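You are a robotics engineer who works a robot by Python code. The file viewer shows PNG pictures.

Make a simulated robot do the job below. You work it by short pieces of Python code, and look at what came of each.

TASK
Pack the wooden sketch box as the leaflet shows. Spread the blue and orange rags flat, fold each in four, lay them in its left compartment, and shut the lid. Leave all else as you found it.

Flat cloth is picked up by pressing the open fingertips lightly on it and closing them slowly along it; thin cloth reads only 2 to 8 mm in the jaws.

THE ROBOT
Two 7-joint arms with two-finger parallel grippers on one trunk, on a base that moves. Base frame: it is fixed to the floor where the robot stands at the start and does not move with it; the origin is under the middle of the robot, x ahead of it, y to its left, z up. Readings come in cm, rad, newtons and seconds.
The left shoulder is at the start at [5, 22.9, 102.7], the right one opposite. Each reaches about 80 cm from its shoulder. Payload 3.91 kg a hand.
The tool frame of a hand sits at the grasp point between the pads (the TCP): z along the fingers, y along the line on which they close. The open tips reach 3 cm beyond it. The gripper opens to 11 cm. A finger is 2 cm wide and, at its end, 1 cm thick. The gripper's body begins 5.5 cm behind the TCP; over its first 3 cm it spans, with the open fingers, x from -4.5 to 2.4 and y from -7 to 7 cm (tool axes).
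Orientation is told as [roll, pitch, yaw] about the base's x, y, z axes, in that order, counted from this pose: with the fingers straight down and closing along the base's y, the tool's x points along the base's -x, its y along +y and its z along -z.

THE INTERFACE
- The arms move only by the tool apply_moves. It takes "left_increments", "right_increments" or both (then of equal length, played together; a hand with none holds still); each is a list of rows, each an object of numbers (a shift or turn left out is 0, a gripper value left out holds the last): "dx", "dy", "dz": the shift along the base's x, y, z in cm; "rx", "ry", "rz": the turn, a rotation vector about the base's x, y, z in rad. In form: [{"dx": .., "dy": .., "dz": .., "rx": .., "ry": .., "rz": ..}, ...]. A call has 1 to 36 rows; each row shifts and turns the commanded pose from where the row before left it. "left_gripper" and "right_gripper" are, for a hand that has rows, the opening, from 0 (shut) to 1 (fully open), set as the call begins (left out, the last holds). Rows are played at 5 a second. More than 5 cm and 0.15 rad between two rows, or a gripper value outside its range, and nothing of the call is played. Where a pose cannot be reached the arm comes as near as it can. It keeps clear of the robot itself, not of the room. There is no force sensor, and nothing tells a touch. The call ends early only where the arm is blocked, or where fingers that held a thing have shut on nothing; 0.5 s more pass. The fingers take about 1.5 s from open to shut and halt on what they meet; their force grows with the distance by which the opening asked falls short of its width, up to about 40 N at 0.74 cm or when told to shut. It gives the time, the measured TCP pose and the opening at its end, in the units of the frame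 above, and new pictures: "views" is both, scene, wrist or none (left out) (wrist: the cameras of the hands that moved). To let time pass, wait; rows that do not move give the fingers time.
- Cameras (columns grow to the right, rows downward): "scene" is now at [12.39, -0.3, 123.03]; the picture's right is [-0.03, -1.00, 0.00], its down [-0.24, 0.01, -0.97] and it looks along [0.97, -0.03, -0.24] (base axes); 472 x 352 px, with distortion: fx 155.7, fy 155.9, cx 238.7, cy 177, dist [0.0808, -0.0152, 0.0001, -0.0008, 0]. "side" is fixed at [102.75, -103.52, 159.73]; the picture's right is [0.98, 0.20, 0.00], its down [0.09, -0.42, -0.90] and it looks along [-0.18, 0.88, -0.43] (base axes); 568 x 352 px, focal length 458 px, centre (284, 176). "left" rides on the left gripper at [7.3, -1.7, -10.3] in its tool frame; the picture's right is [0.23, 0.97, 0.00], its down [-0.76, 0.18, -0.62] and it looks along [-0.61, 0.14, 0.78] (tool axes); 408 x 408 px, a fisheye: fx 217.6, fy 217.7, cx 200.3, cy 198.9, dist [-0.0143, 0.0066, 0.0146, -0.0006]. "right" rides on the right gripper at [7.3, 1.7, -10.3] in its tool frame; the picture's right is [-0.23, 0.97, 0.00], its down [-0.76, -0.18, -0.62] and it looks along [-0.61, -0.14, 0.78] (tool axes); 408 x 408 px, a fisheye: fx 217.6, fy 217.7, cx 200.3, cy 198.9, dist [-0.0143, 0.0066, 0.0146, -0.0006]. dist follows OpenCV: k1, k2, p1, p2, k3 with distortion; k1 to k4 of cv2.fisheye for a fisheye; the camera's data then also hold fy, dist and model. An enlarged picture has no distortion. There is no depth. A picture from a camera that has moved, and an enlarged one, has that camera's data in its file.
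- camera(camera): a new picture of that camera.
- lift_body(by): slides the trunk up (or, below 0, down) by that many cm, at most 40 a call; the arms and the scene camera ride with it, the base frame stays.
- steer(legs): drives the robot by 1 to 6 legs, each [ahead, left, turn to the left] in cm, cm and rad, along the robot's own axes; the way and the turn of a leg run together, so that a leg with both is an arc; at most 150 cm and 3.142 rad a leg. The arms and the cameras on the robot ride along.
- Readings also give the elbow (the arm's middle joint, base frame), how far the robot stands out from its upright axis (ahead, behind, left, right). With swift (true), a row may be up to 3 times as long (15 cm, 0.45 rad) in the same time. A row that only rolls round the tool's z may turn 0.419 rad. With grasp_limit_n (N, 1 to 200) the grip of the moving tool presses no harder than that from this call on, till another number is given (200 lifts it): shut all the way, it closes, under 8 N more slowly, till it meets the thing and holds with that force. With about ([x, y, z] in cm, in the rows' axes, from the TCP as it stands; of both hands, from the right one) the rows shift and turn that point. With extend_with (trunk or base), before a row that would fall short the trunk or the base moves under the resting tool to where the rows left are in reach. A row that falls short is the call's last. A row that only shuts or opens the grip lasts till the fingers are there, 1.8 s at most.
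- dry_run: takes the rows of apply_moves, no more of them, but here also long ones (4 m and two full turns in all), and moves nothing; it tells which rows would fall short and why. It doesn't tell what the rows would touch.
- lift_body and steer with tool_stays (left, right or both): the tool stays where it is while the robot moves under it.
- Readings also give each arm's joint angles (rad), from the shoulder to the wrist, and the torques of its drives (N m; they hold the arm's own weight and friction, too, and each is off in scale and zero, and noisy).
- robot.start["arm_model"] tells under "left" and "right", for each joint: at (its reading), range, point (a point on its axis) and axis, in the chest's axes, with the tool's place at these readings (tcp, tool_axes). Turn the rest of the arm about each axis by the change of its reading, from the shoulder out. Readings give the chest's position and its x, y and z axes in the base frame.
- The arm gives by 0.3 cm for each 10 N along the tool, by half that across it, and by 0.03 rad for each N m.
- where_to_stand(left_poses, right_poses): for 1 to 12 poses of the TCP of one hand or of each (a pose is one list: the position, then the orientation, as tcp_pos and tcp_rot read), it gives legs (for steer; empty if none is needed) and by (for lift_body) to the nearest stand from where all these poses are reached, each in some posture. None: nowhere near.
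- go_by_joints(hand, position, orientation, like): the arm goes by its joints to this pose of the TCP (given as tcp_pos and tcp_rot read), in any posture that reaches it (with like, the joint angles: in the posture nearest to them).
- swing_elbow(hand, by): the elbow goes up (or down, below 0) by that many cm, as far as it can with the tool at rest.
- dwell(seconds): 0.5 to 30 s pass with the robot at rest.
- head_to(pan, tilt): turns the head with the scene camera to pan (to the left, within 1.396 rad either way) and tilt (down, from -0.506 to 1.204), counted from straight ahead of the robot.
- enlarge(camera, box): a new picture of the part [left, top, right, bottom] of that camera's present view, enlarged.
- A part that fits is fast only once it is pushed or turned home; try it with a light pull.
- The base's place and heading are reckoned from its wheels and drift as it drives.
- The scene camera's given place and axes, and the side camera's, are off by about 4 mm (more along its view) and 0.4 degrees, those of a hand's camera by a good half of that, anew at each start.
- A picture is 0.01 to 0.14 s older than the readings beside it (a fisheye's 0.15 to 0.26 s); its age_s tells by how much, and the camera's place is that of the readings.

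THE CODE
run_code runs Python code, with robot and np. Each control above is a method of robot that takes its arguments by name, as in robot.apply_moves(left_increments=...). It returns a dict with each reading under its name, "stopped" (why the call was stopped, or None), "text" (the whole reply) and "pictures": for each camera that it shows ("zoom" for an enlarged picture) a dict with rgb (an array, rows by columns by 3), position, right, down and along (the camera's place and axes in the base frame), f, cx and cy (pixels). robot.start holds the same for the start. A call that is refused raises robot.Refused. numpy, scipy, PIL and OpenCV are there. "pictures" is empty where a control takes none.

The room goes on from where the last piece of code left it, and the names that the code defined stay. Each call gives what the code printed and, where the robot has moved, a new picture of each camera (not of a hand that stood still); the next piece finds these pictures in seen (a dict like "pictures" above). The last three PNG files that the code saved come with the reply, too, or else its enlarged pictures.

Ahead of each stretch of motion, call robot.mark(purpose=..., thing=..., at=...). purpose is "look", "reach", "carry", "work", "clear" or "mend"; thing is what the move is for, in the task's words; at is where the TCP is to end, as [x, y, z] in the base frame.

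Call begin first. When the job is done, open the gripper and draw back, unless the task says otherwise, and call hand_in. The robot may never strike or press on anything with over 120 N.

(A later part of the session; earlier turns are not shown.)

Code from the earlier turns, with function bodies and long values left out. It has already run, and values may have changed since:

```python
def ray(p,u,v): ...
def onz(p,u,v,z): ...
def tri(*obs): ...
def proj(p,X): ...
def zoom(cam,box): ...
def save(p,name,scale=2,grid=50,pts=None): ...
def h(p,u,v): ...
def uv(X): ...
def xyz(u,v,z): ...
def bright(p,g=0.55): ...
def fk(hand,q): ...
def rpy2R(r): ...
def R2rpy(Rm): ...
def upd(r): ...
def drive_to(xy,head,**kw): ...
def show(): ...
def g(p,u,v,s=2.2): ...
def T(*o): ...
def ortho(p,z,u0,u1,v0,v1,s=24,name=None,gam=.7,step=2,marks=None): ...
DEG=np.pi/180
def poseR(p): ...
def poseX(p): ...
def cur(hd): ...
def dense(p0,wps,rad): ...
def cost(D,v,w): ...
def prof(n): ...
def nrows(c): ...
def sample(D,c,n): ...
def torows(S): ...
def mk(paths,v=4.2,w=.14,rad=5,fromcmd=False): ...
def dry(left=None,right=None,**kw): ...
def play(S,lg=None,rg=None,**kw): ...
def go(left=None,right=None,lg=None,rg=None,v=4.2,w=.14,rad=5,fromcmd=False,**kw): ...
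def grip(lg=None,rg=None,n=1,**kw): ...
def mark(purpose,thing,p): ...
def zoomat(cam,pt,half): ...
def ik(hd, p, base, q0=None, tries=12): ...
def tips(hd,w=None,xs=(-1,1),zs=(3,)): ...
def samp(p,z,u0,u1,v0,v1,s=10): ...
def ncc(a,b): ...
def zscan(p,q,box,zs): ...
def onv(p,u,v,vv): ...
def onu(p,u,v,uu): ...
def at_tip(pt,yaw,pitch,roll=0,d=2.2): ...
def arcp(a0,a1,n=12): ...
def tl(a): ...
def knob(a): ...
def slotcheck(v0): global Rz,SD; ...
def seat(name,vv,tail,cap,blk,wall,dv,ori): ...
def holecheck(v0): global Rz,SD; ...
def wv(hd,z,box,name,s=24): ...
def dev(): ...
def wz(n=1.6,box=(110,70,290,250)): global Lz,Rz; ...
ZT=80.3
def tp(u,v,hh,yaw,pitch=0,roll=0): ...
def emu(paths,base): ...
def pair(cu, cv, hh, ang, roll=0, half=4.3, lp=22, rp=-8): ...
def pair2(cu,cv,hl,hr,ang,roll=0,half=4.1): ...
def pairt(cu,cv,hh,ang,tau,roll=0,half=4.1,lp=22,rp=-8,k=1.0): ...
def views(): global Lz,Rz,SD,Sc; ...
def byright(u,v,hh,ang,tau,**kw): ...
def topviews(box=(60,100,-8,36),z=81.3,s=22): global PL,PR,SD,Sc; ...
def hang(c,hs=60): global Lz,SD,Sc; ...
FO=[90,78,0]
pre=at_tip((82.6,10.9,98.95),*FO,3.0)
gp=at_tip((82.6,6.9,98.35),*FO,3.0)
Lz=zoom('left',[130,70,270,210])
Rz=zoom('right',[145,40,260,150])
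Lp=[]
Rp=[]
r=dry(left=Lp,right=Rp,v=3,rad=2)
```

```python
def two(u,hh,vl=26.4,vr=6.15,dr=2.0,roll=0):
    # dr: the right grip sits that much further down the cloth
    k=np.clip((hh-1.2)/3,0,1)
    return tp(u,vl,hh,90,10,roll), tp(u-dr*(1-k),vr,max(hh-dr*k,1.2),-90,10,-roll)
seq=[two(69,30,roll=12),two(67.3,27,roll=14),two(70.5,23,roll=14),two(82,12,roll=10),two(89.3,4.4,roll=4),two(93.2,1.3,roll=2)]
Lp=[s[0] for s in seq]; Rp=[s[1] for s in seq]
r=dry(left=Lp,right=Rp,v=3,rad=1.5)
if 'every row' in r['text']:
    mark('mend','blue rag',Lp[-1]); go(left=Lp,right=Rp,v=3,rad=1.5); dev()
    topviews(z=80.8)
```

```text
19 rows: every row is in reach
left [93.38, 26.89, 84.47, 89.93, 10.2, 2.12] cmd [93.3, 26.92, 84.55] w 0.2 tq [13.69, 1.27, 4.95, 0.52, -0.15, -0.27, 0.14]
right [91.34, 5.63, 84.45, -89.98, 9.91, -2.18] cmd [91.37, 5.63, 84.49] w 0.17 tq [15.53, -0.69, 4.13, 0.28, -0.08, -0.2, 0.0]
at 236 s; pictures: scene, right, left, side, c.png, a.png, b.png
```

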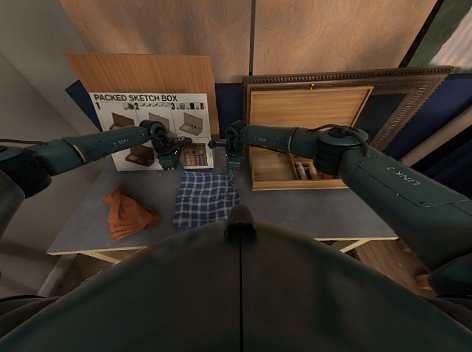

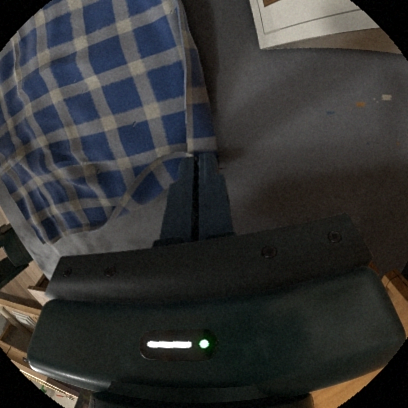

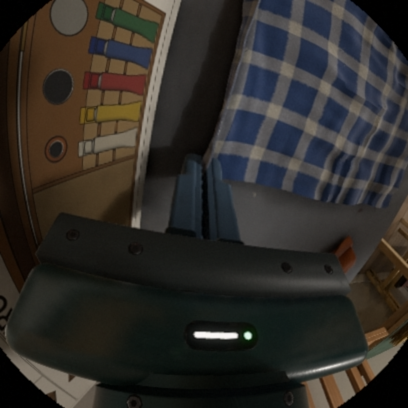

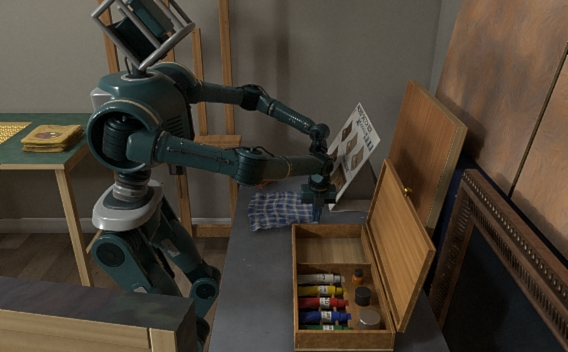

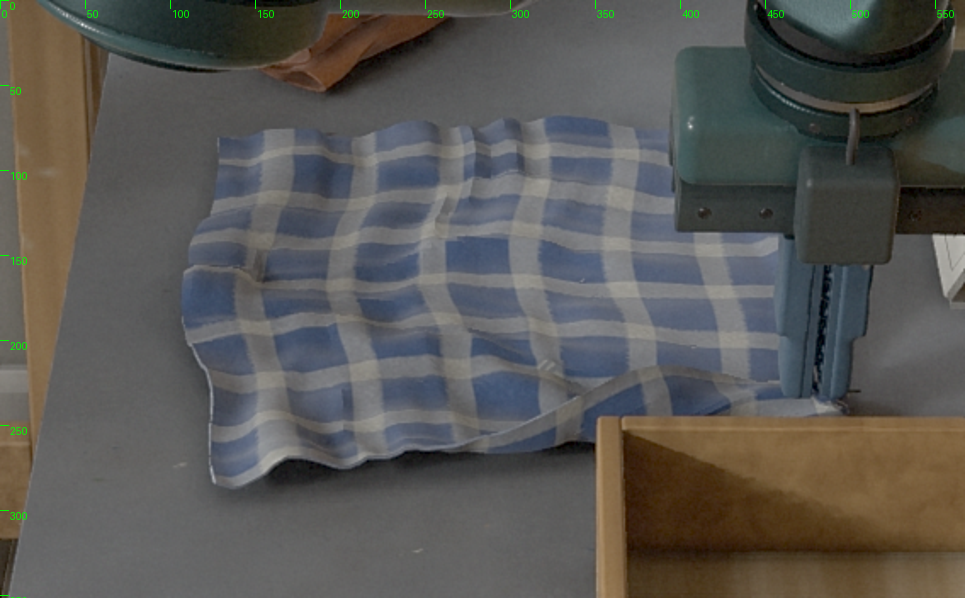

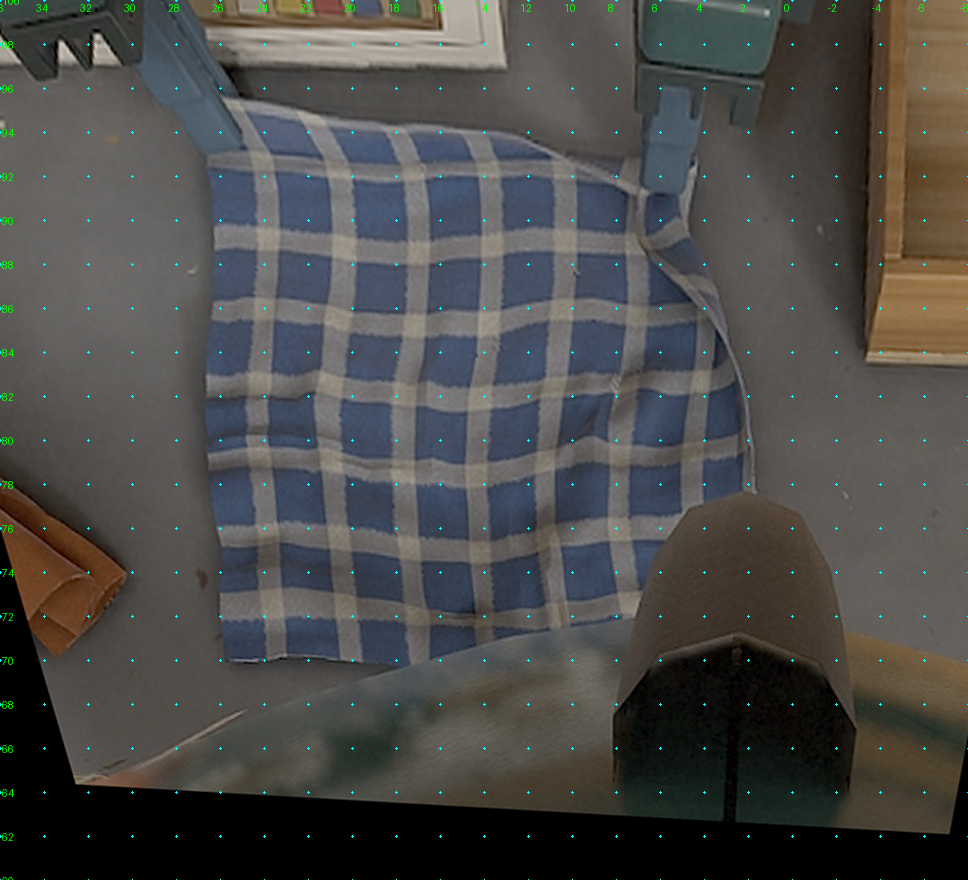

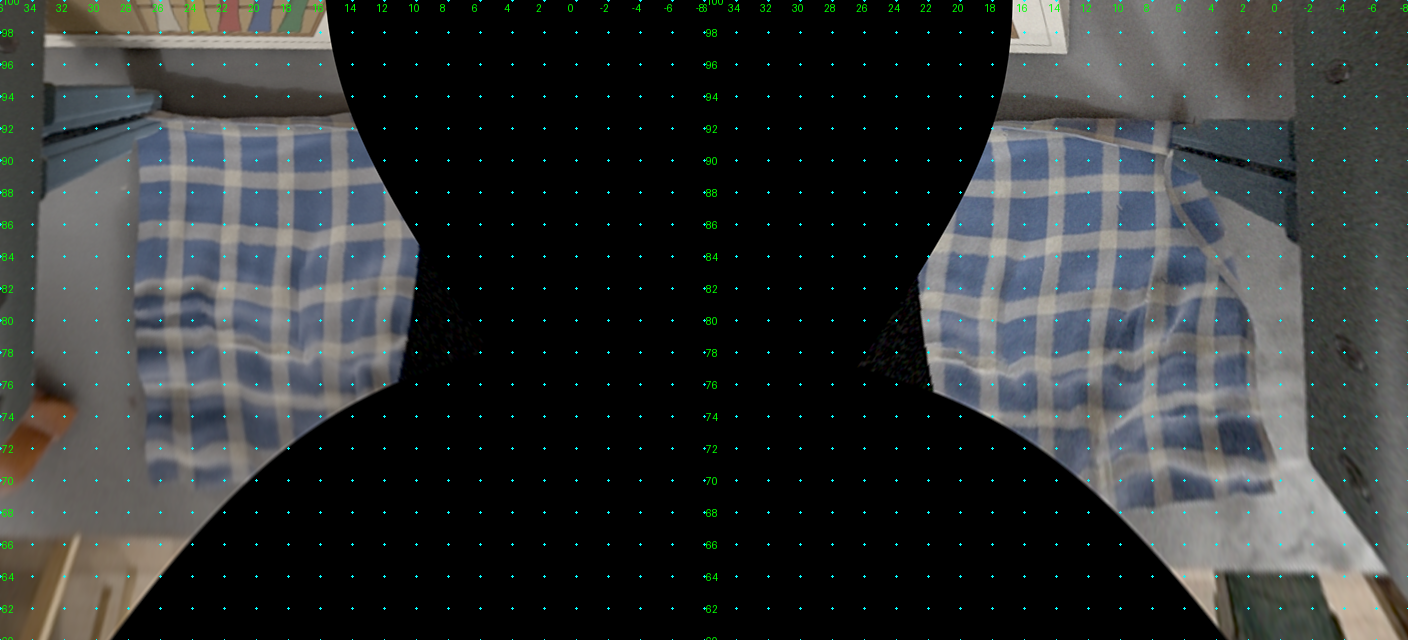

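```python
grip(rg=5)
Rz=zoom('right',[70,30,300,260]); save(bright(Rz,.55),'b.png',2)
Sc=zoomat('scene',(89,6,81),26); save(bright(Sc,.55),'a.png',1.6)
ortho(Rz,81.0,78,100,-4,16,s=34,name='c.png',gam=.55);
```

```text
widths 0.2 5.0
at 237 s; pictures: scene, right, side, b.png, a.png, c.png
```

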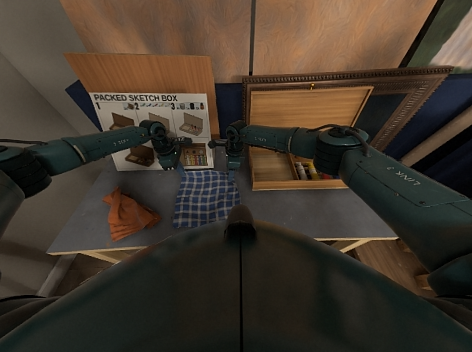

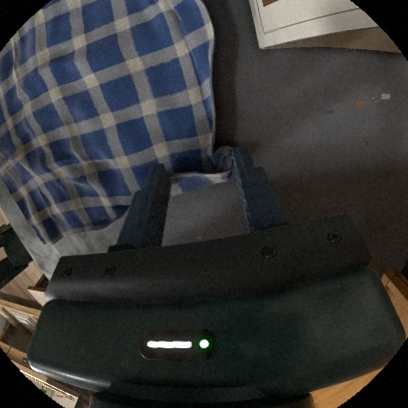

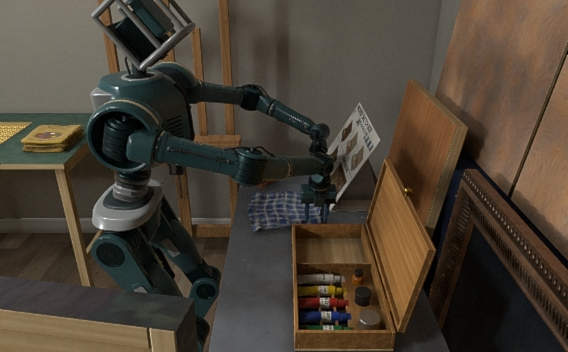

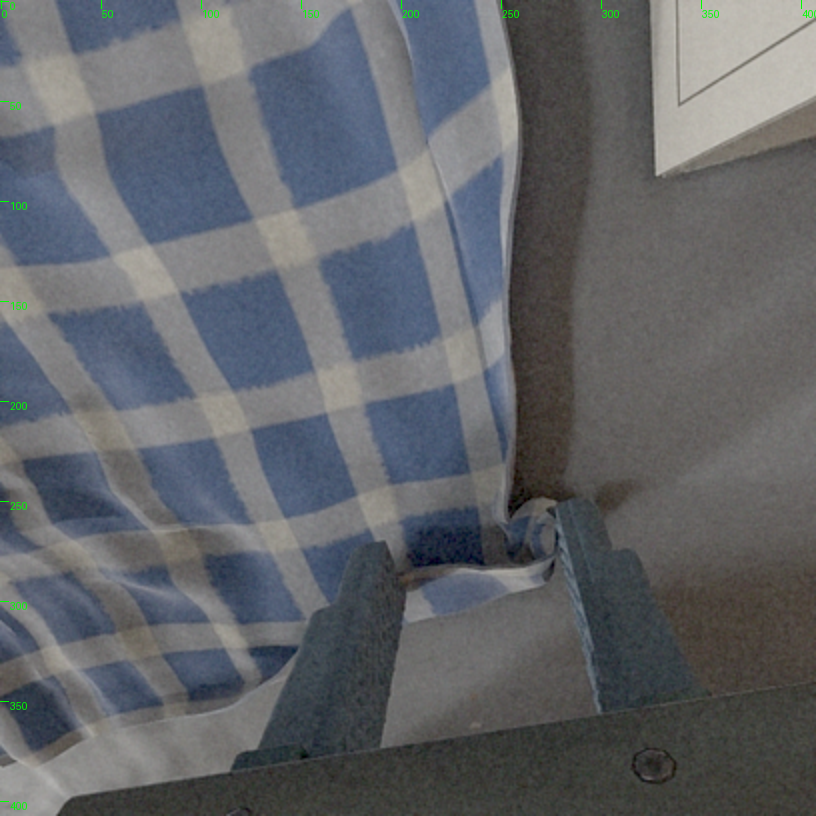

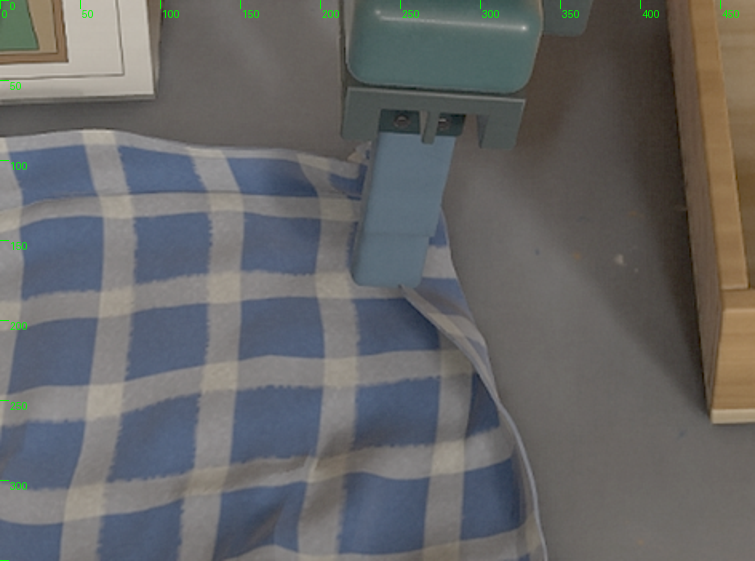

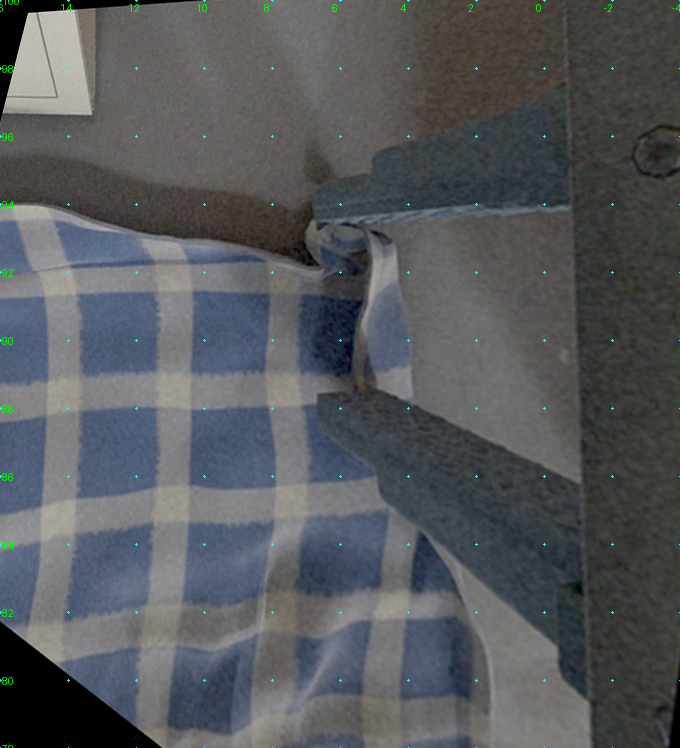

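```python
Rp=[tp(91.2,6.3,4,-90,8),tp(89.6,8.8,3.2,-90,5),tp(89.6,9.0,.5,-90,3),tp(91.0,1.5,.45,-90,3),tp(91.3,-.3,1.2,-90,3),tp(90.5,1.5,4.5,-90,3)]
mark('mend','blue rag',Rp[-1]); go(right=Rp,rg=3.2,v=1.6,rad=.8)
Rz=zoom('right',[70,10,320,260]); ortho(Rz,80.8,78,100,-4,16,s=34,name='c.png',gam=.55);
Sc=zoomat('scene',(86,10,81),40); ortho(Sc,80.8,64,100,-6,30,s=22,name='a.png',gam=.6);
```

```text
at 240 s; pictures: scene, right, side, c.png, a.png
```

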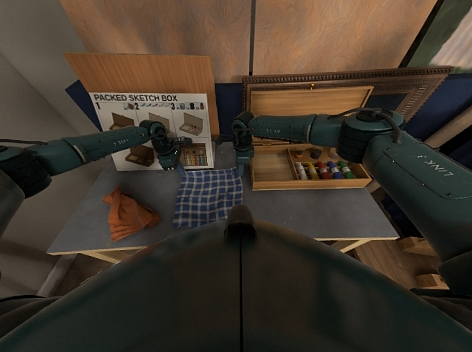

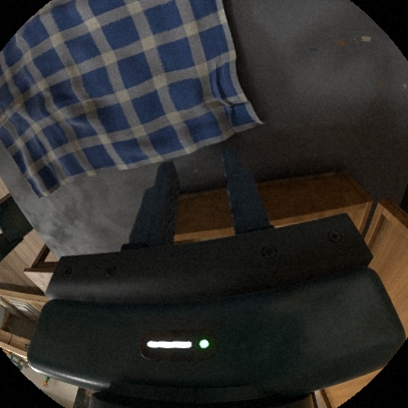

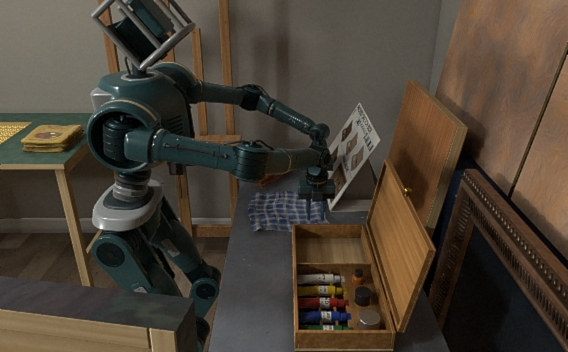

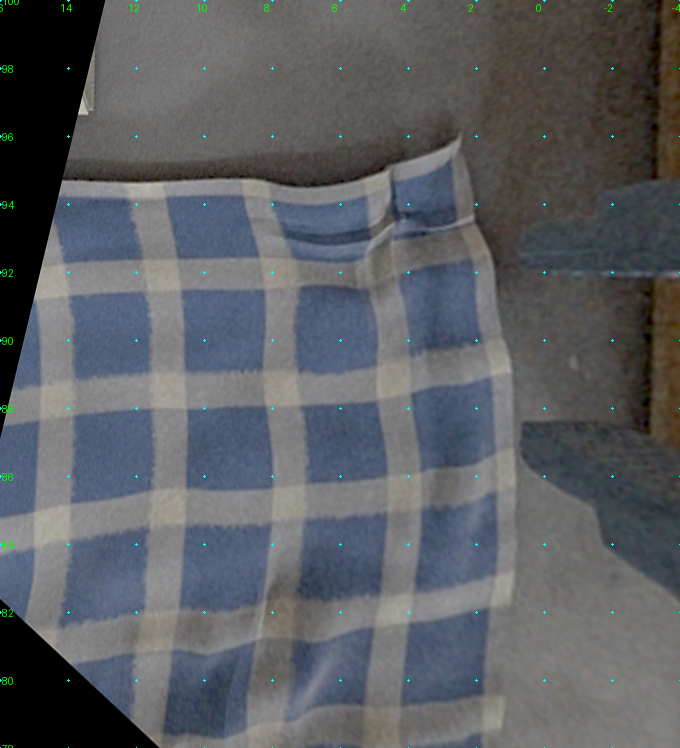

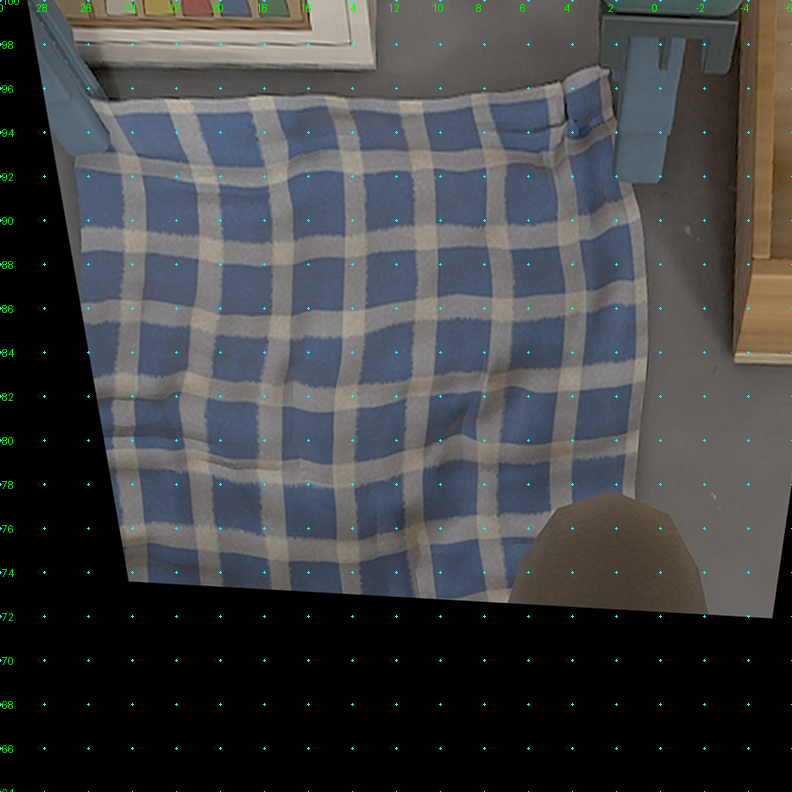

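```python
show()
topviews((62,100,-5,58),ZT) if False else None
```

```text
left uv [93.34 26.88 84.48] rot [0.037, 0.178, 1.777] w 0.2 q [1.248, 0.698, -1.571, 1.197, -1.552, 1.227, -1.049] el [ 68.92  44.34 111.79]
right uv [90.55  1.4  87.75] rot [-0.007, 0.056, -1.361] w 3.2 q [1.424, 0.117, -1.785, 1.093, -1.555, 1.258, -0.648] el [ 71.95 -21.8  114.81]
base [ 38.17   4.74 119.81] -0.059 t 240.1
at 240 s; pictures: none, as the robot has not moved
```

```python
topviews((62,100,-8,34),z=80.6)
dev()
```

```text
left [93.34, 26.88, 84.48, 89.93, 10.2, 2.12] cmd [93.3, 26.92, 84.55] w 0.2 tq [13.75, 1.13, 5.17, 0.38, -0.04, -0.18, 0.1]
right [90.55, 1.4, 87.75, -89.87, 3.21, -0.4] cmd [90.5, 1.34, 87.8] w 3.2 tq [14.78, -0.99, 5.18, -0.38, 0.03, -0.02, -0.04]
at 240 s; pictures: c.png, a.png, b.png
```

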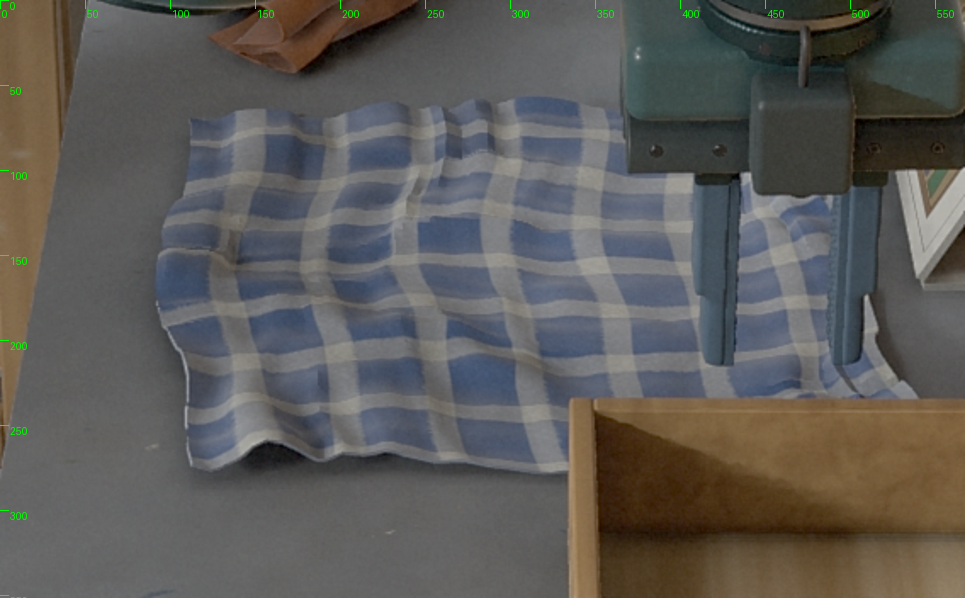

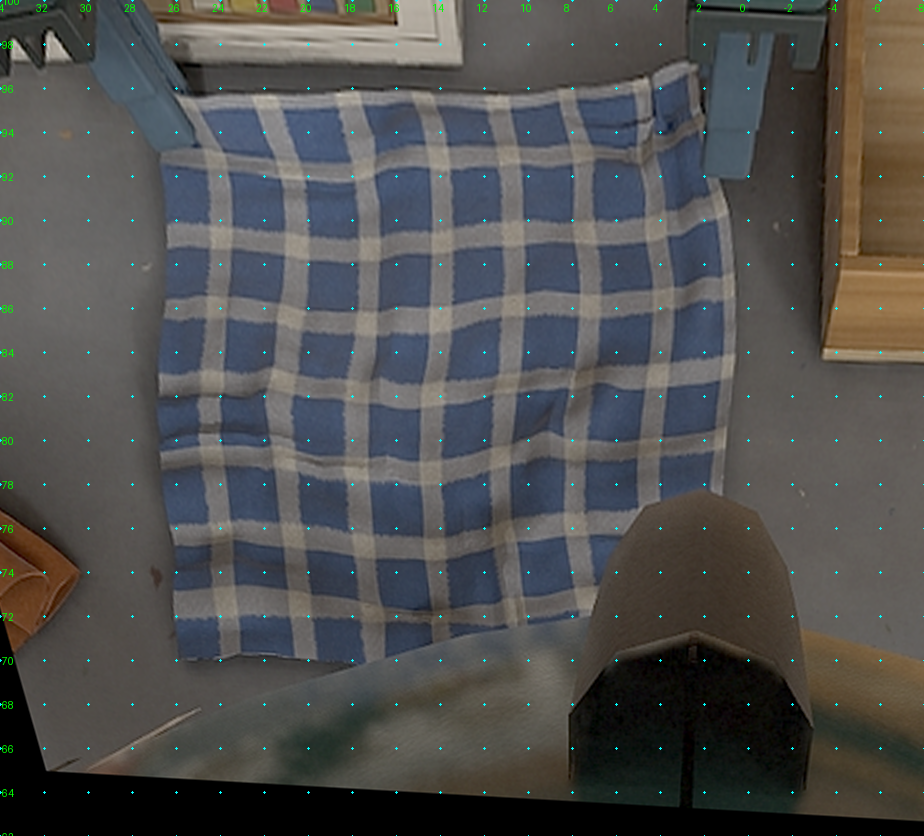

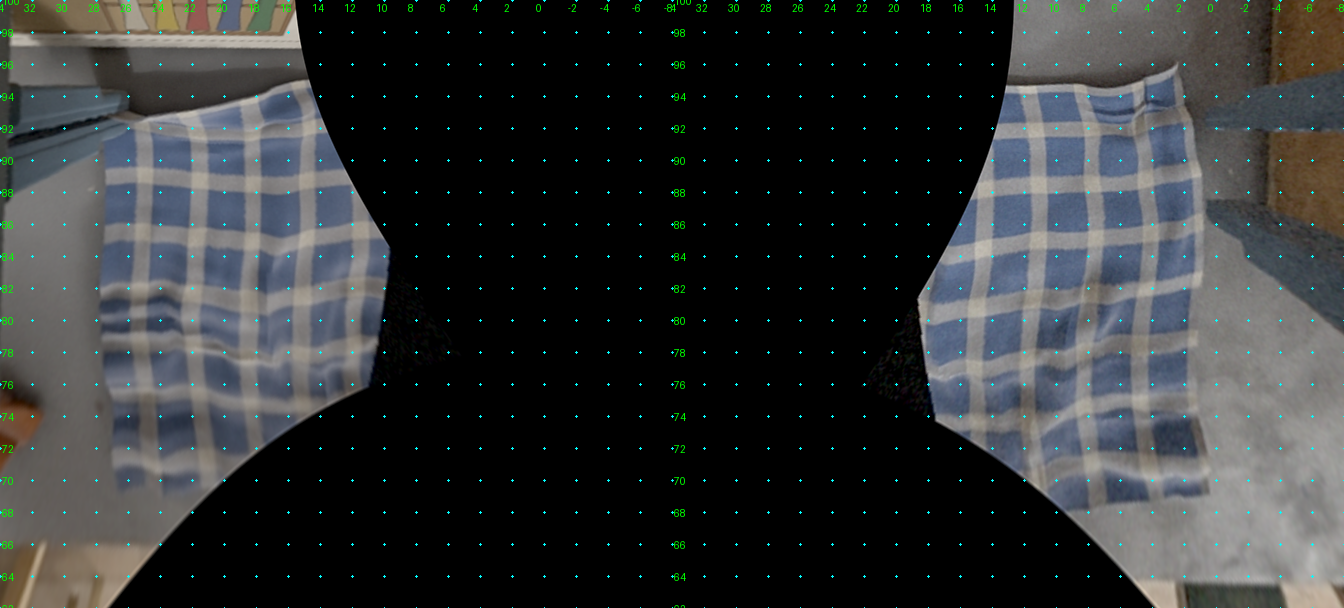

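```python
P1=tp(94.5,3.5,3.0,-90,6); P2=tp(94.6,3.5,-0.15,-90,6)
mark('reach','blue rag, far-right corner',P2)
r=go(right=[P1,P2],rg=3.6,v=2.6,rad=2)
dev()
Rz=zoom('right',[100,60,300,260]); save(bright(Rz,.6),'b.png',1.5)
Sc=zoomat('scene',(94,4,81),25); save(bright(Sc,.6),'a.png',1.6)
```

```text
left [93.29, 26.91, 84.55, 89.93, 10.2, 2.01] cmd [93.3, 26.92, 84.55] w 0.2 tq [13.2, 0.89, 5.14, 0.14, -0.05, -0.26, 0.07]
right [94.55, 3.23, 83.39, -89.87, 6.02, 0.4] cmd [94.6, 3.19, 83.13] w 3.6 tq [13.07, -0.77, 2.61, 0.49, -0.08, -0.31, -0.02]
at 241 s; pictures: scene, right, side, b.png, a.png
```

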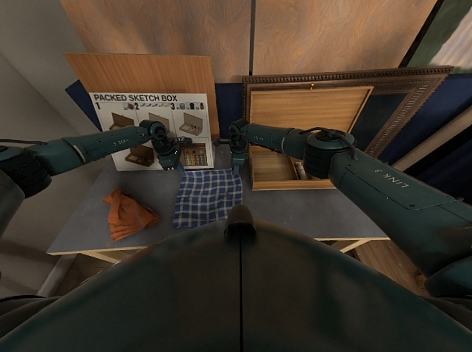

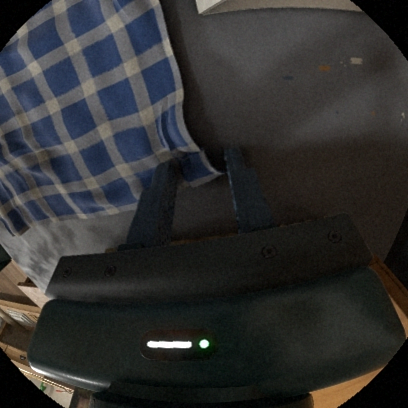

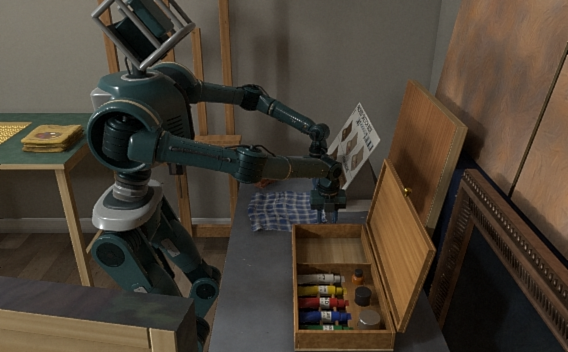

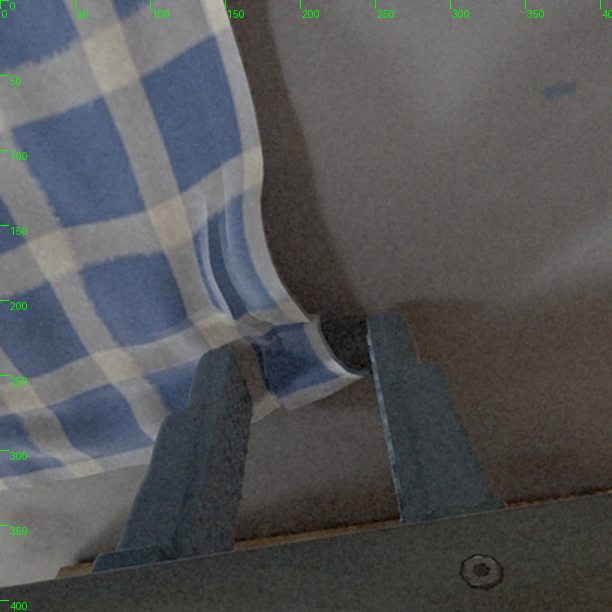

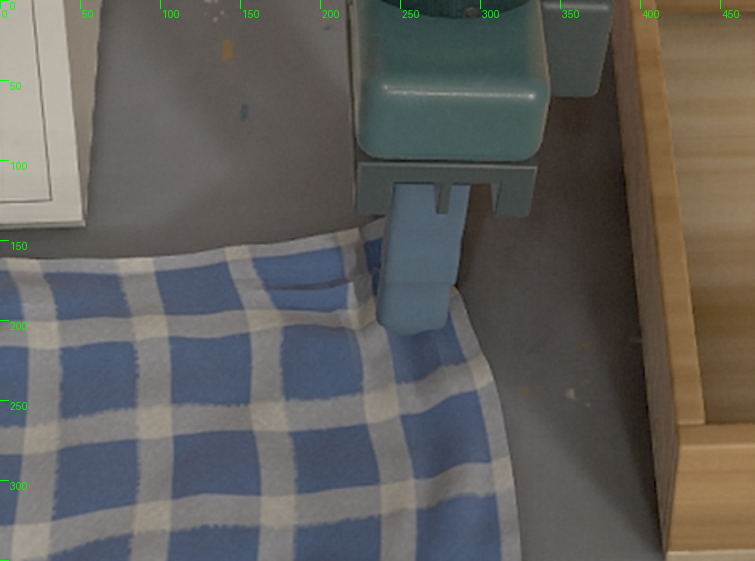

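```python
grip(rg=0,grasp_limit_n=7)
grip(rg=0,grasp_limit_n=30)
dev()
Rz=zoom('right',[100,60,300,260]); save(bright(Rz,.6),'b.png',1.5)
def fold1(uL0,uR0,uL1,uR1,vl0,vl1,vr0,vr1,h0l=1.3,h0r=0.2,h1=1.6,peak=7.5,roll=25,n=9,pl=10,pr=6):
    L=[];R=[]
    for s in np.linspace(0,1,n)[1:]:
        k=(1-np.cos(np.pi*s))/2*.35+.65*s; a=np.sin(np.pi*s)**.8 if 0<s<1 else 0
        rr=roll*np.clip((s-.15)/.75,0,1)
        L.append(tp(uL0+(uL1-uL0)*k,vl0+(vl1-vl0)*k,h0l+(h1-h0l)*s+a*(peak-1.4),90,pl,-rr))
        R.append(tp(uR0+(uR1-uR0)*k,vr0+(vr1-vr0)*k,h0r+(h1-h0r)*s+a*(peak-1.0),-90,pr,rr))
    return L,R
FL_,FR_=fold1(93.2,94.6,71.0,71.6,26.4,26.0,3.5,2.6)
print(np.round(FL_,1)); print(np.round(FR_,1))
r=dry(FL_,FR_,v=3,rad=1)
```

```text
widths 0.2 1.1
widths 0.2 0.23
left [93.31, 26.9, 84.52, 89.93, 10.2, 2.12] cmd [93.3, 26.92, 84.55] w 0.2 tq [13.71, 1.1, 5.17, 0.4, -0.07, -0.18, 0.09]
right [94.61, 3.24, 83.37, -90.1, 6.19, 0.29] cmd [94.6, 3.19, 83.13] w 0.23 tq [13.45, -0.86, 2.46, 0.42, 0.05, -0.12, 0.04]
[[ 91.1  26.9  87.4  90.   10.   -0. ]
 [ 88.3  26.8  89.2  90.   10.   -3.3]
 [ 85.   26.8  90.4  90.   10.   -7.5]
 [ 81.5  26.7  90.7  90.   10.  -11.7]
 [ 78.   26.6  90.4  90.   10.  -15.8]
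 [ 74.7  26.6  89.2  90.   10.  -20. ]
 [ 71.9  26.5  87.4  90.   10.  -24.2]
 [ 69.7  26.5  84.6  90.   10.  -25. ]]
[[ 92.4   3.1  86.7 -90.    6.    0. ]
 [ 89.5   3.   88.8 -90.    6.    3.3]
 [ 86.1   2.9  90.1 -90.    6.    7.5]
 [ 82.5   2.7  90.6 -90.    6.   11.7]
 [ 78.9   2.6  90.3 -90.    6.   15.8]
 [ 75.5   2.5  89.3 -90.    6.   20. ]
 [ 72.5   2.4  87.5 -90.    6.   24.2]
 [ 70.3   2.3  84.6 -90.    6.   25. ]]
12 rows: every row is in reach
at 244 s; pictures: scene, right, side, b.png
```

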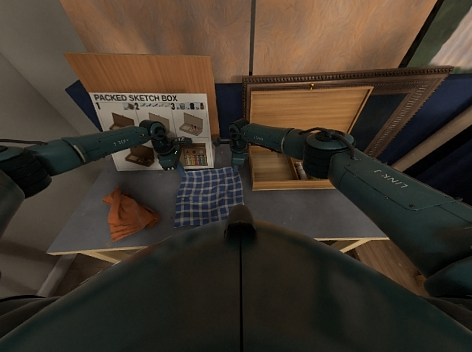

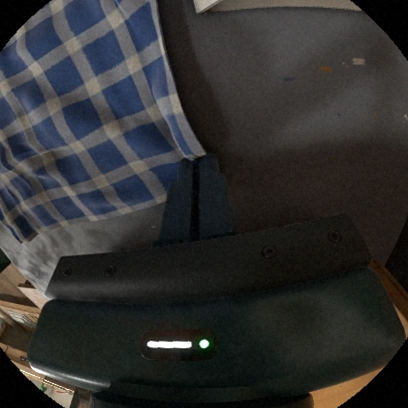

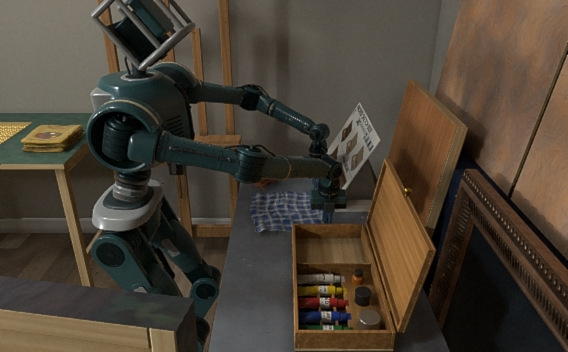

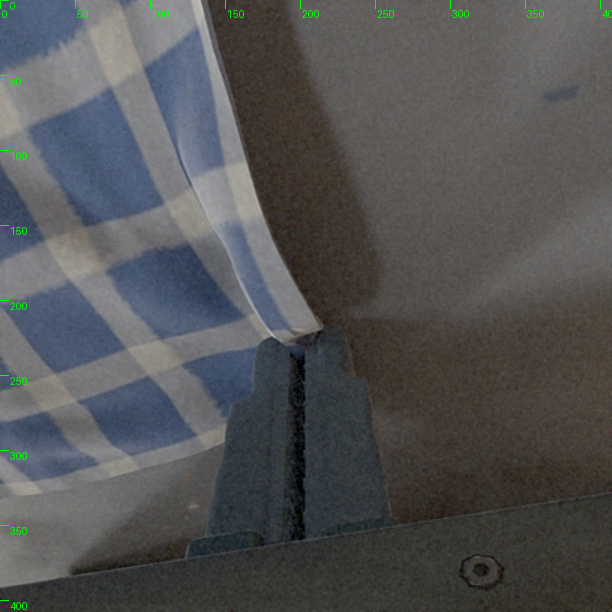

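```python
FL_,FR_=fold1(93.2,94.6,71.8,72.4,26.4,26.0,3.5,2.6,h1=2.2)
mark('work','blue rag, first fold',FR_[-1])
r=go(FL_,FR_,v=2.4,rad=1)
dev()
topviews((62,92,-6,34),z=80.8)
```

```text
left [70.54, 26.41, 85.12, 89.93, 10.2, -24.81] cmd [70.53, 26.47, 85.18] w 0.2 tq [5.89, 3.17, 3.47, 2.94, -0.49, -0.27, 0.05]
right [71.1, 2.3, 85.01, -89.87, 5.79, 24.69] cmd [71.13, 2.32, 85.2] w 0.2 tq [10.78, -0.23, 5.04, 2.04, -0.46, 0.09, -0.03]
at 248 s; pictures: scene, right, left, side, c.png, a.png, b.png
```

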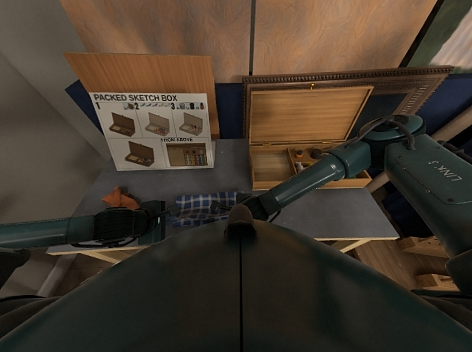

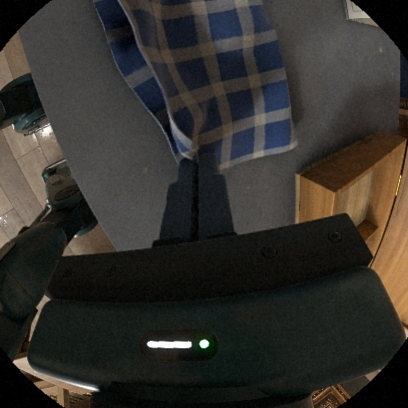

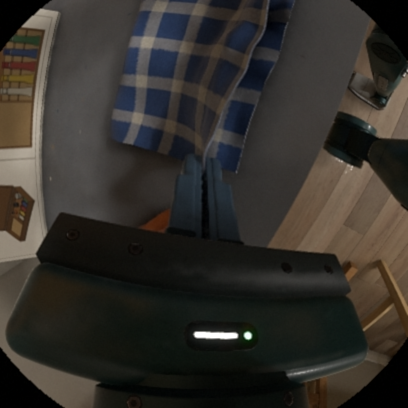

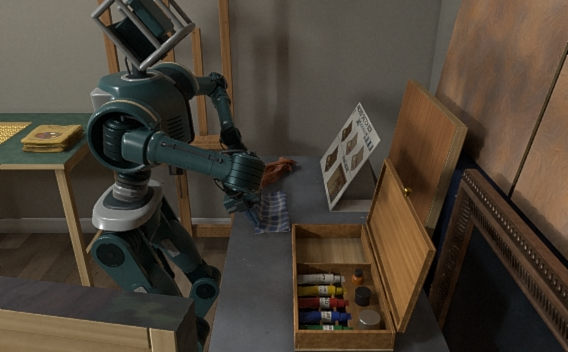

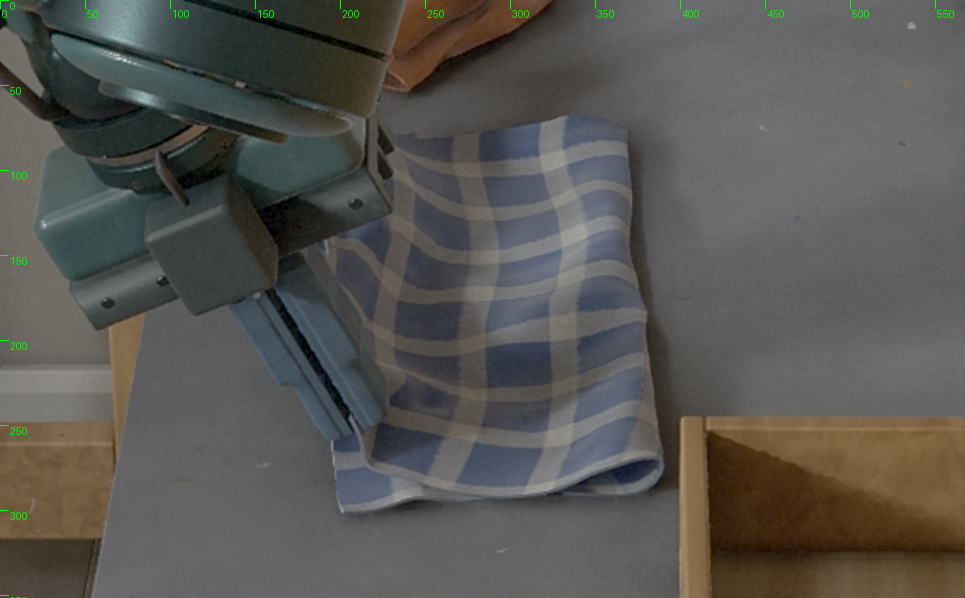

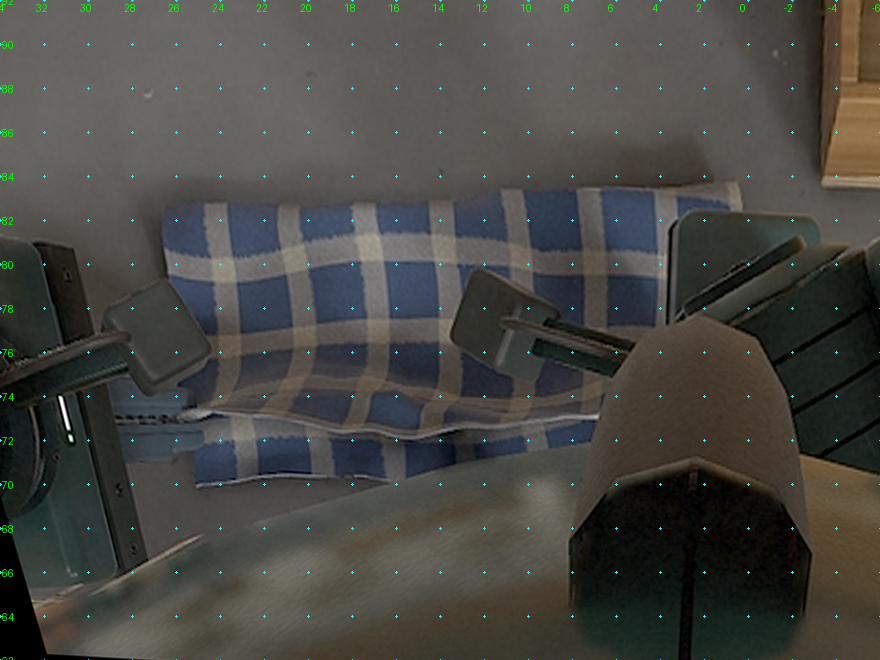

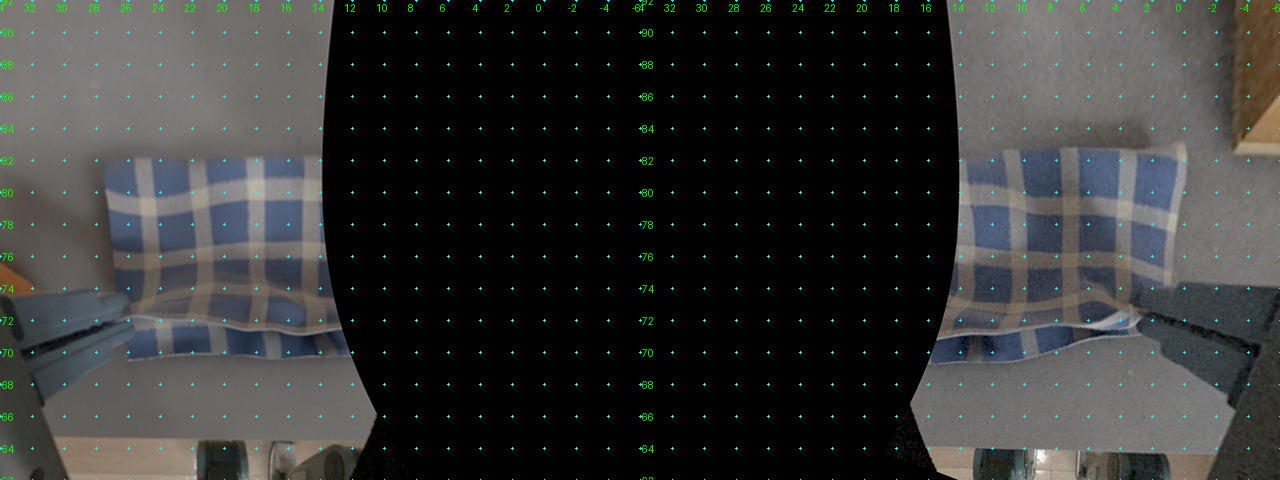

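```python
PLr=tp(71.6,26.0,1.7,90,10,-25); PRr=tp(72.9,2.5,1.7,-90,6,25)
mark('clear','blue rag',PRr)
r=go([PLr],[PRr],v=2)
grip(lg=3.6,rg=3.6)
dev()
topviews((62,92,-6,34),z=80.8)
```

```text
widths 3.6 3.6
left [70.36, 26.49, 84.72, 89.81, 9.74, -25.32] cmd [70.33, 26.47, 84.68] w 3.6 tq [5.11, 3.31, 3.38, 3.31, -0.58, -0.28, 0.1]
right [71.63, 2.15, 84.71, -90.27, 6.3, 25.1] cmd [71.63, 2.22, 84.7] w 3.6 tq [10.33, -0.43, 5.09, 1.88, -0.52, 0.1, 0.0]
at 249 s; pictures: scene, right, left, side, c.png, a.png, b.png
```

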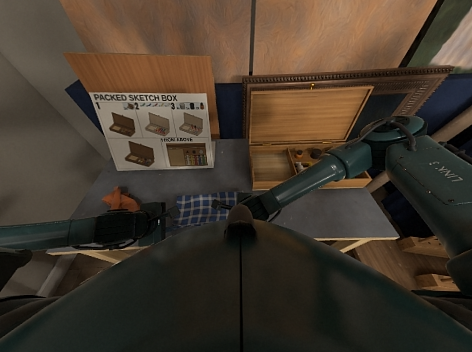

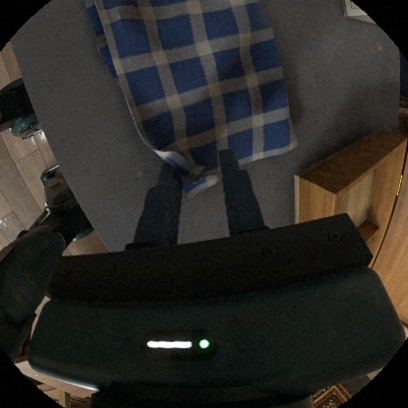

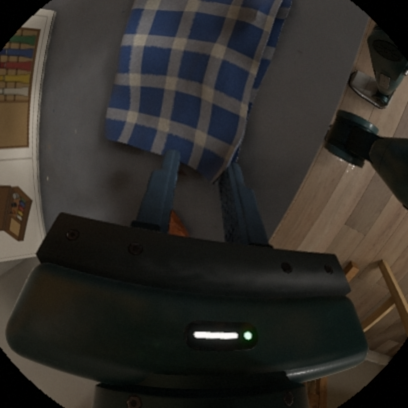

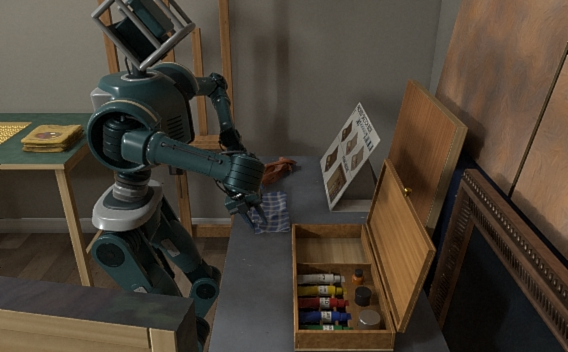

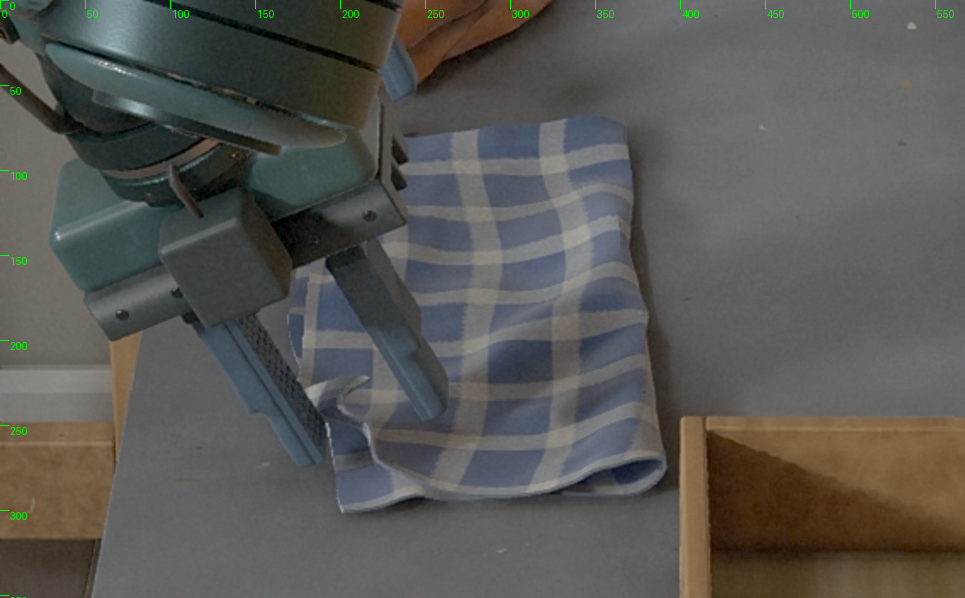

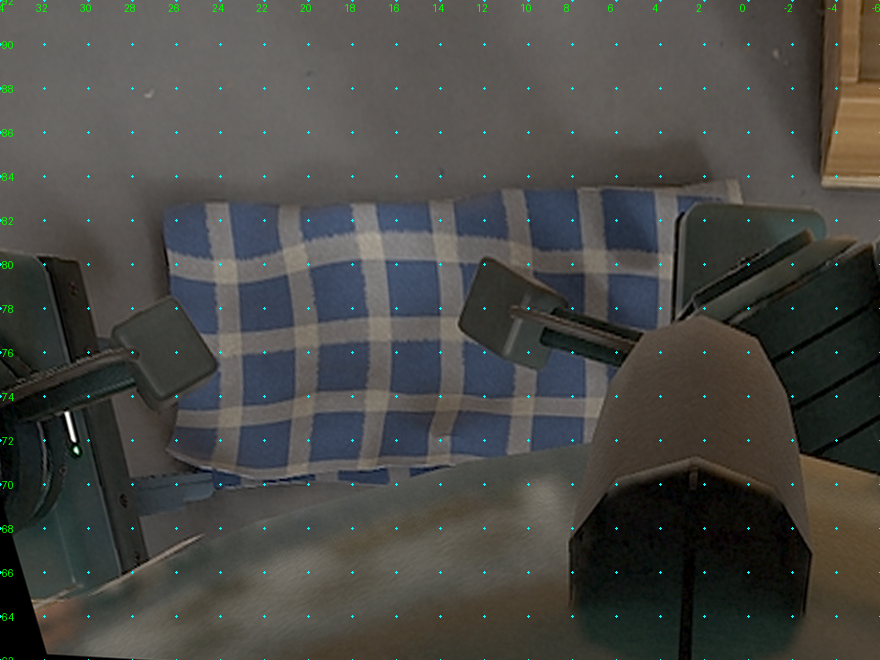

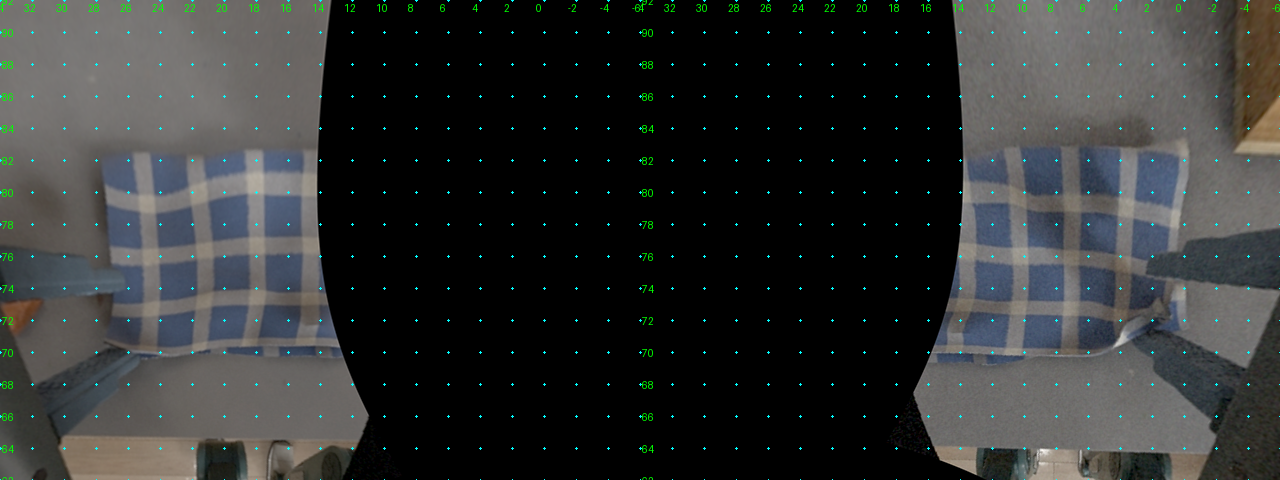

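```python
Rs=[tp(72.9,2.3,1.3,-90,4,10),tp(71.8,2.0,0.7,-90,2,0),tp(67.4,1.6,0.65,-90,2,0),tp(67.0,1.6,3.0,-90,2,0),tp(70,2.5,7,-110,0,0)]
Ls=[tp(70.0,26.8,1.8,90,10,-18),tp(69.0,27.5,3.0,90,10,-8),tp(70,26,7,115,14,0)]
r=dry(Ls,Rs,v=2.4,rad=1.2)
if 'every row' in r['text']:
    mark('work','blue rag, smooth the hem',Rs[-1])
    r=go(Ls,Rs,v=2.4,rad=1.2)
    dev()
    topviews((62,92,-6,34),z=80.8)
```

```text
10 rows: every row is in reach
left [69.65, 26.76, 90.16, 115.31, 14.21, 0.06] cmd [69.69, 26.66, 90.21] w 3.6 tq [6.57, 1.6, 4.36, 1.73, -0.12, -0.27, 0.1]
right [70.04, 2.56, 90.22, -109.86, -0.23, 0.0] cmd [70.0, 2.5, 90.3] w 3.6 tq [11.19, -0.35, 5.65, 0.88, -0.17, -0.07, 0.03]
at 252 s; pictures: scene, right, left, side, c.png, a.png, b.png
```

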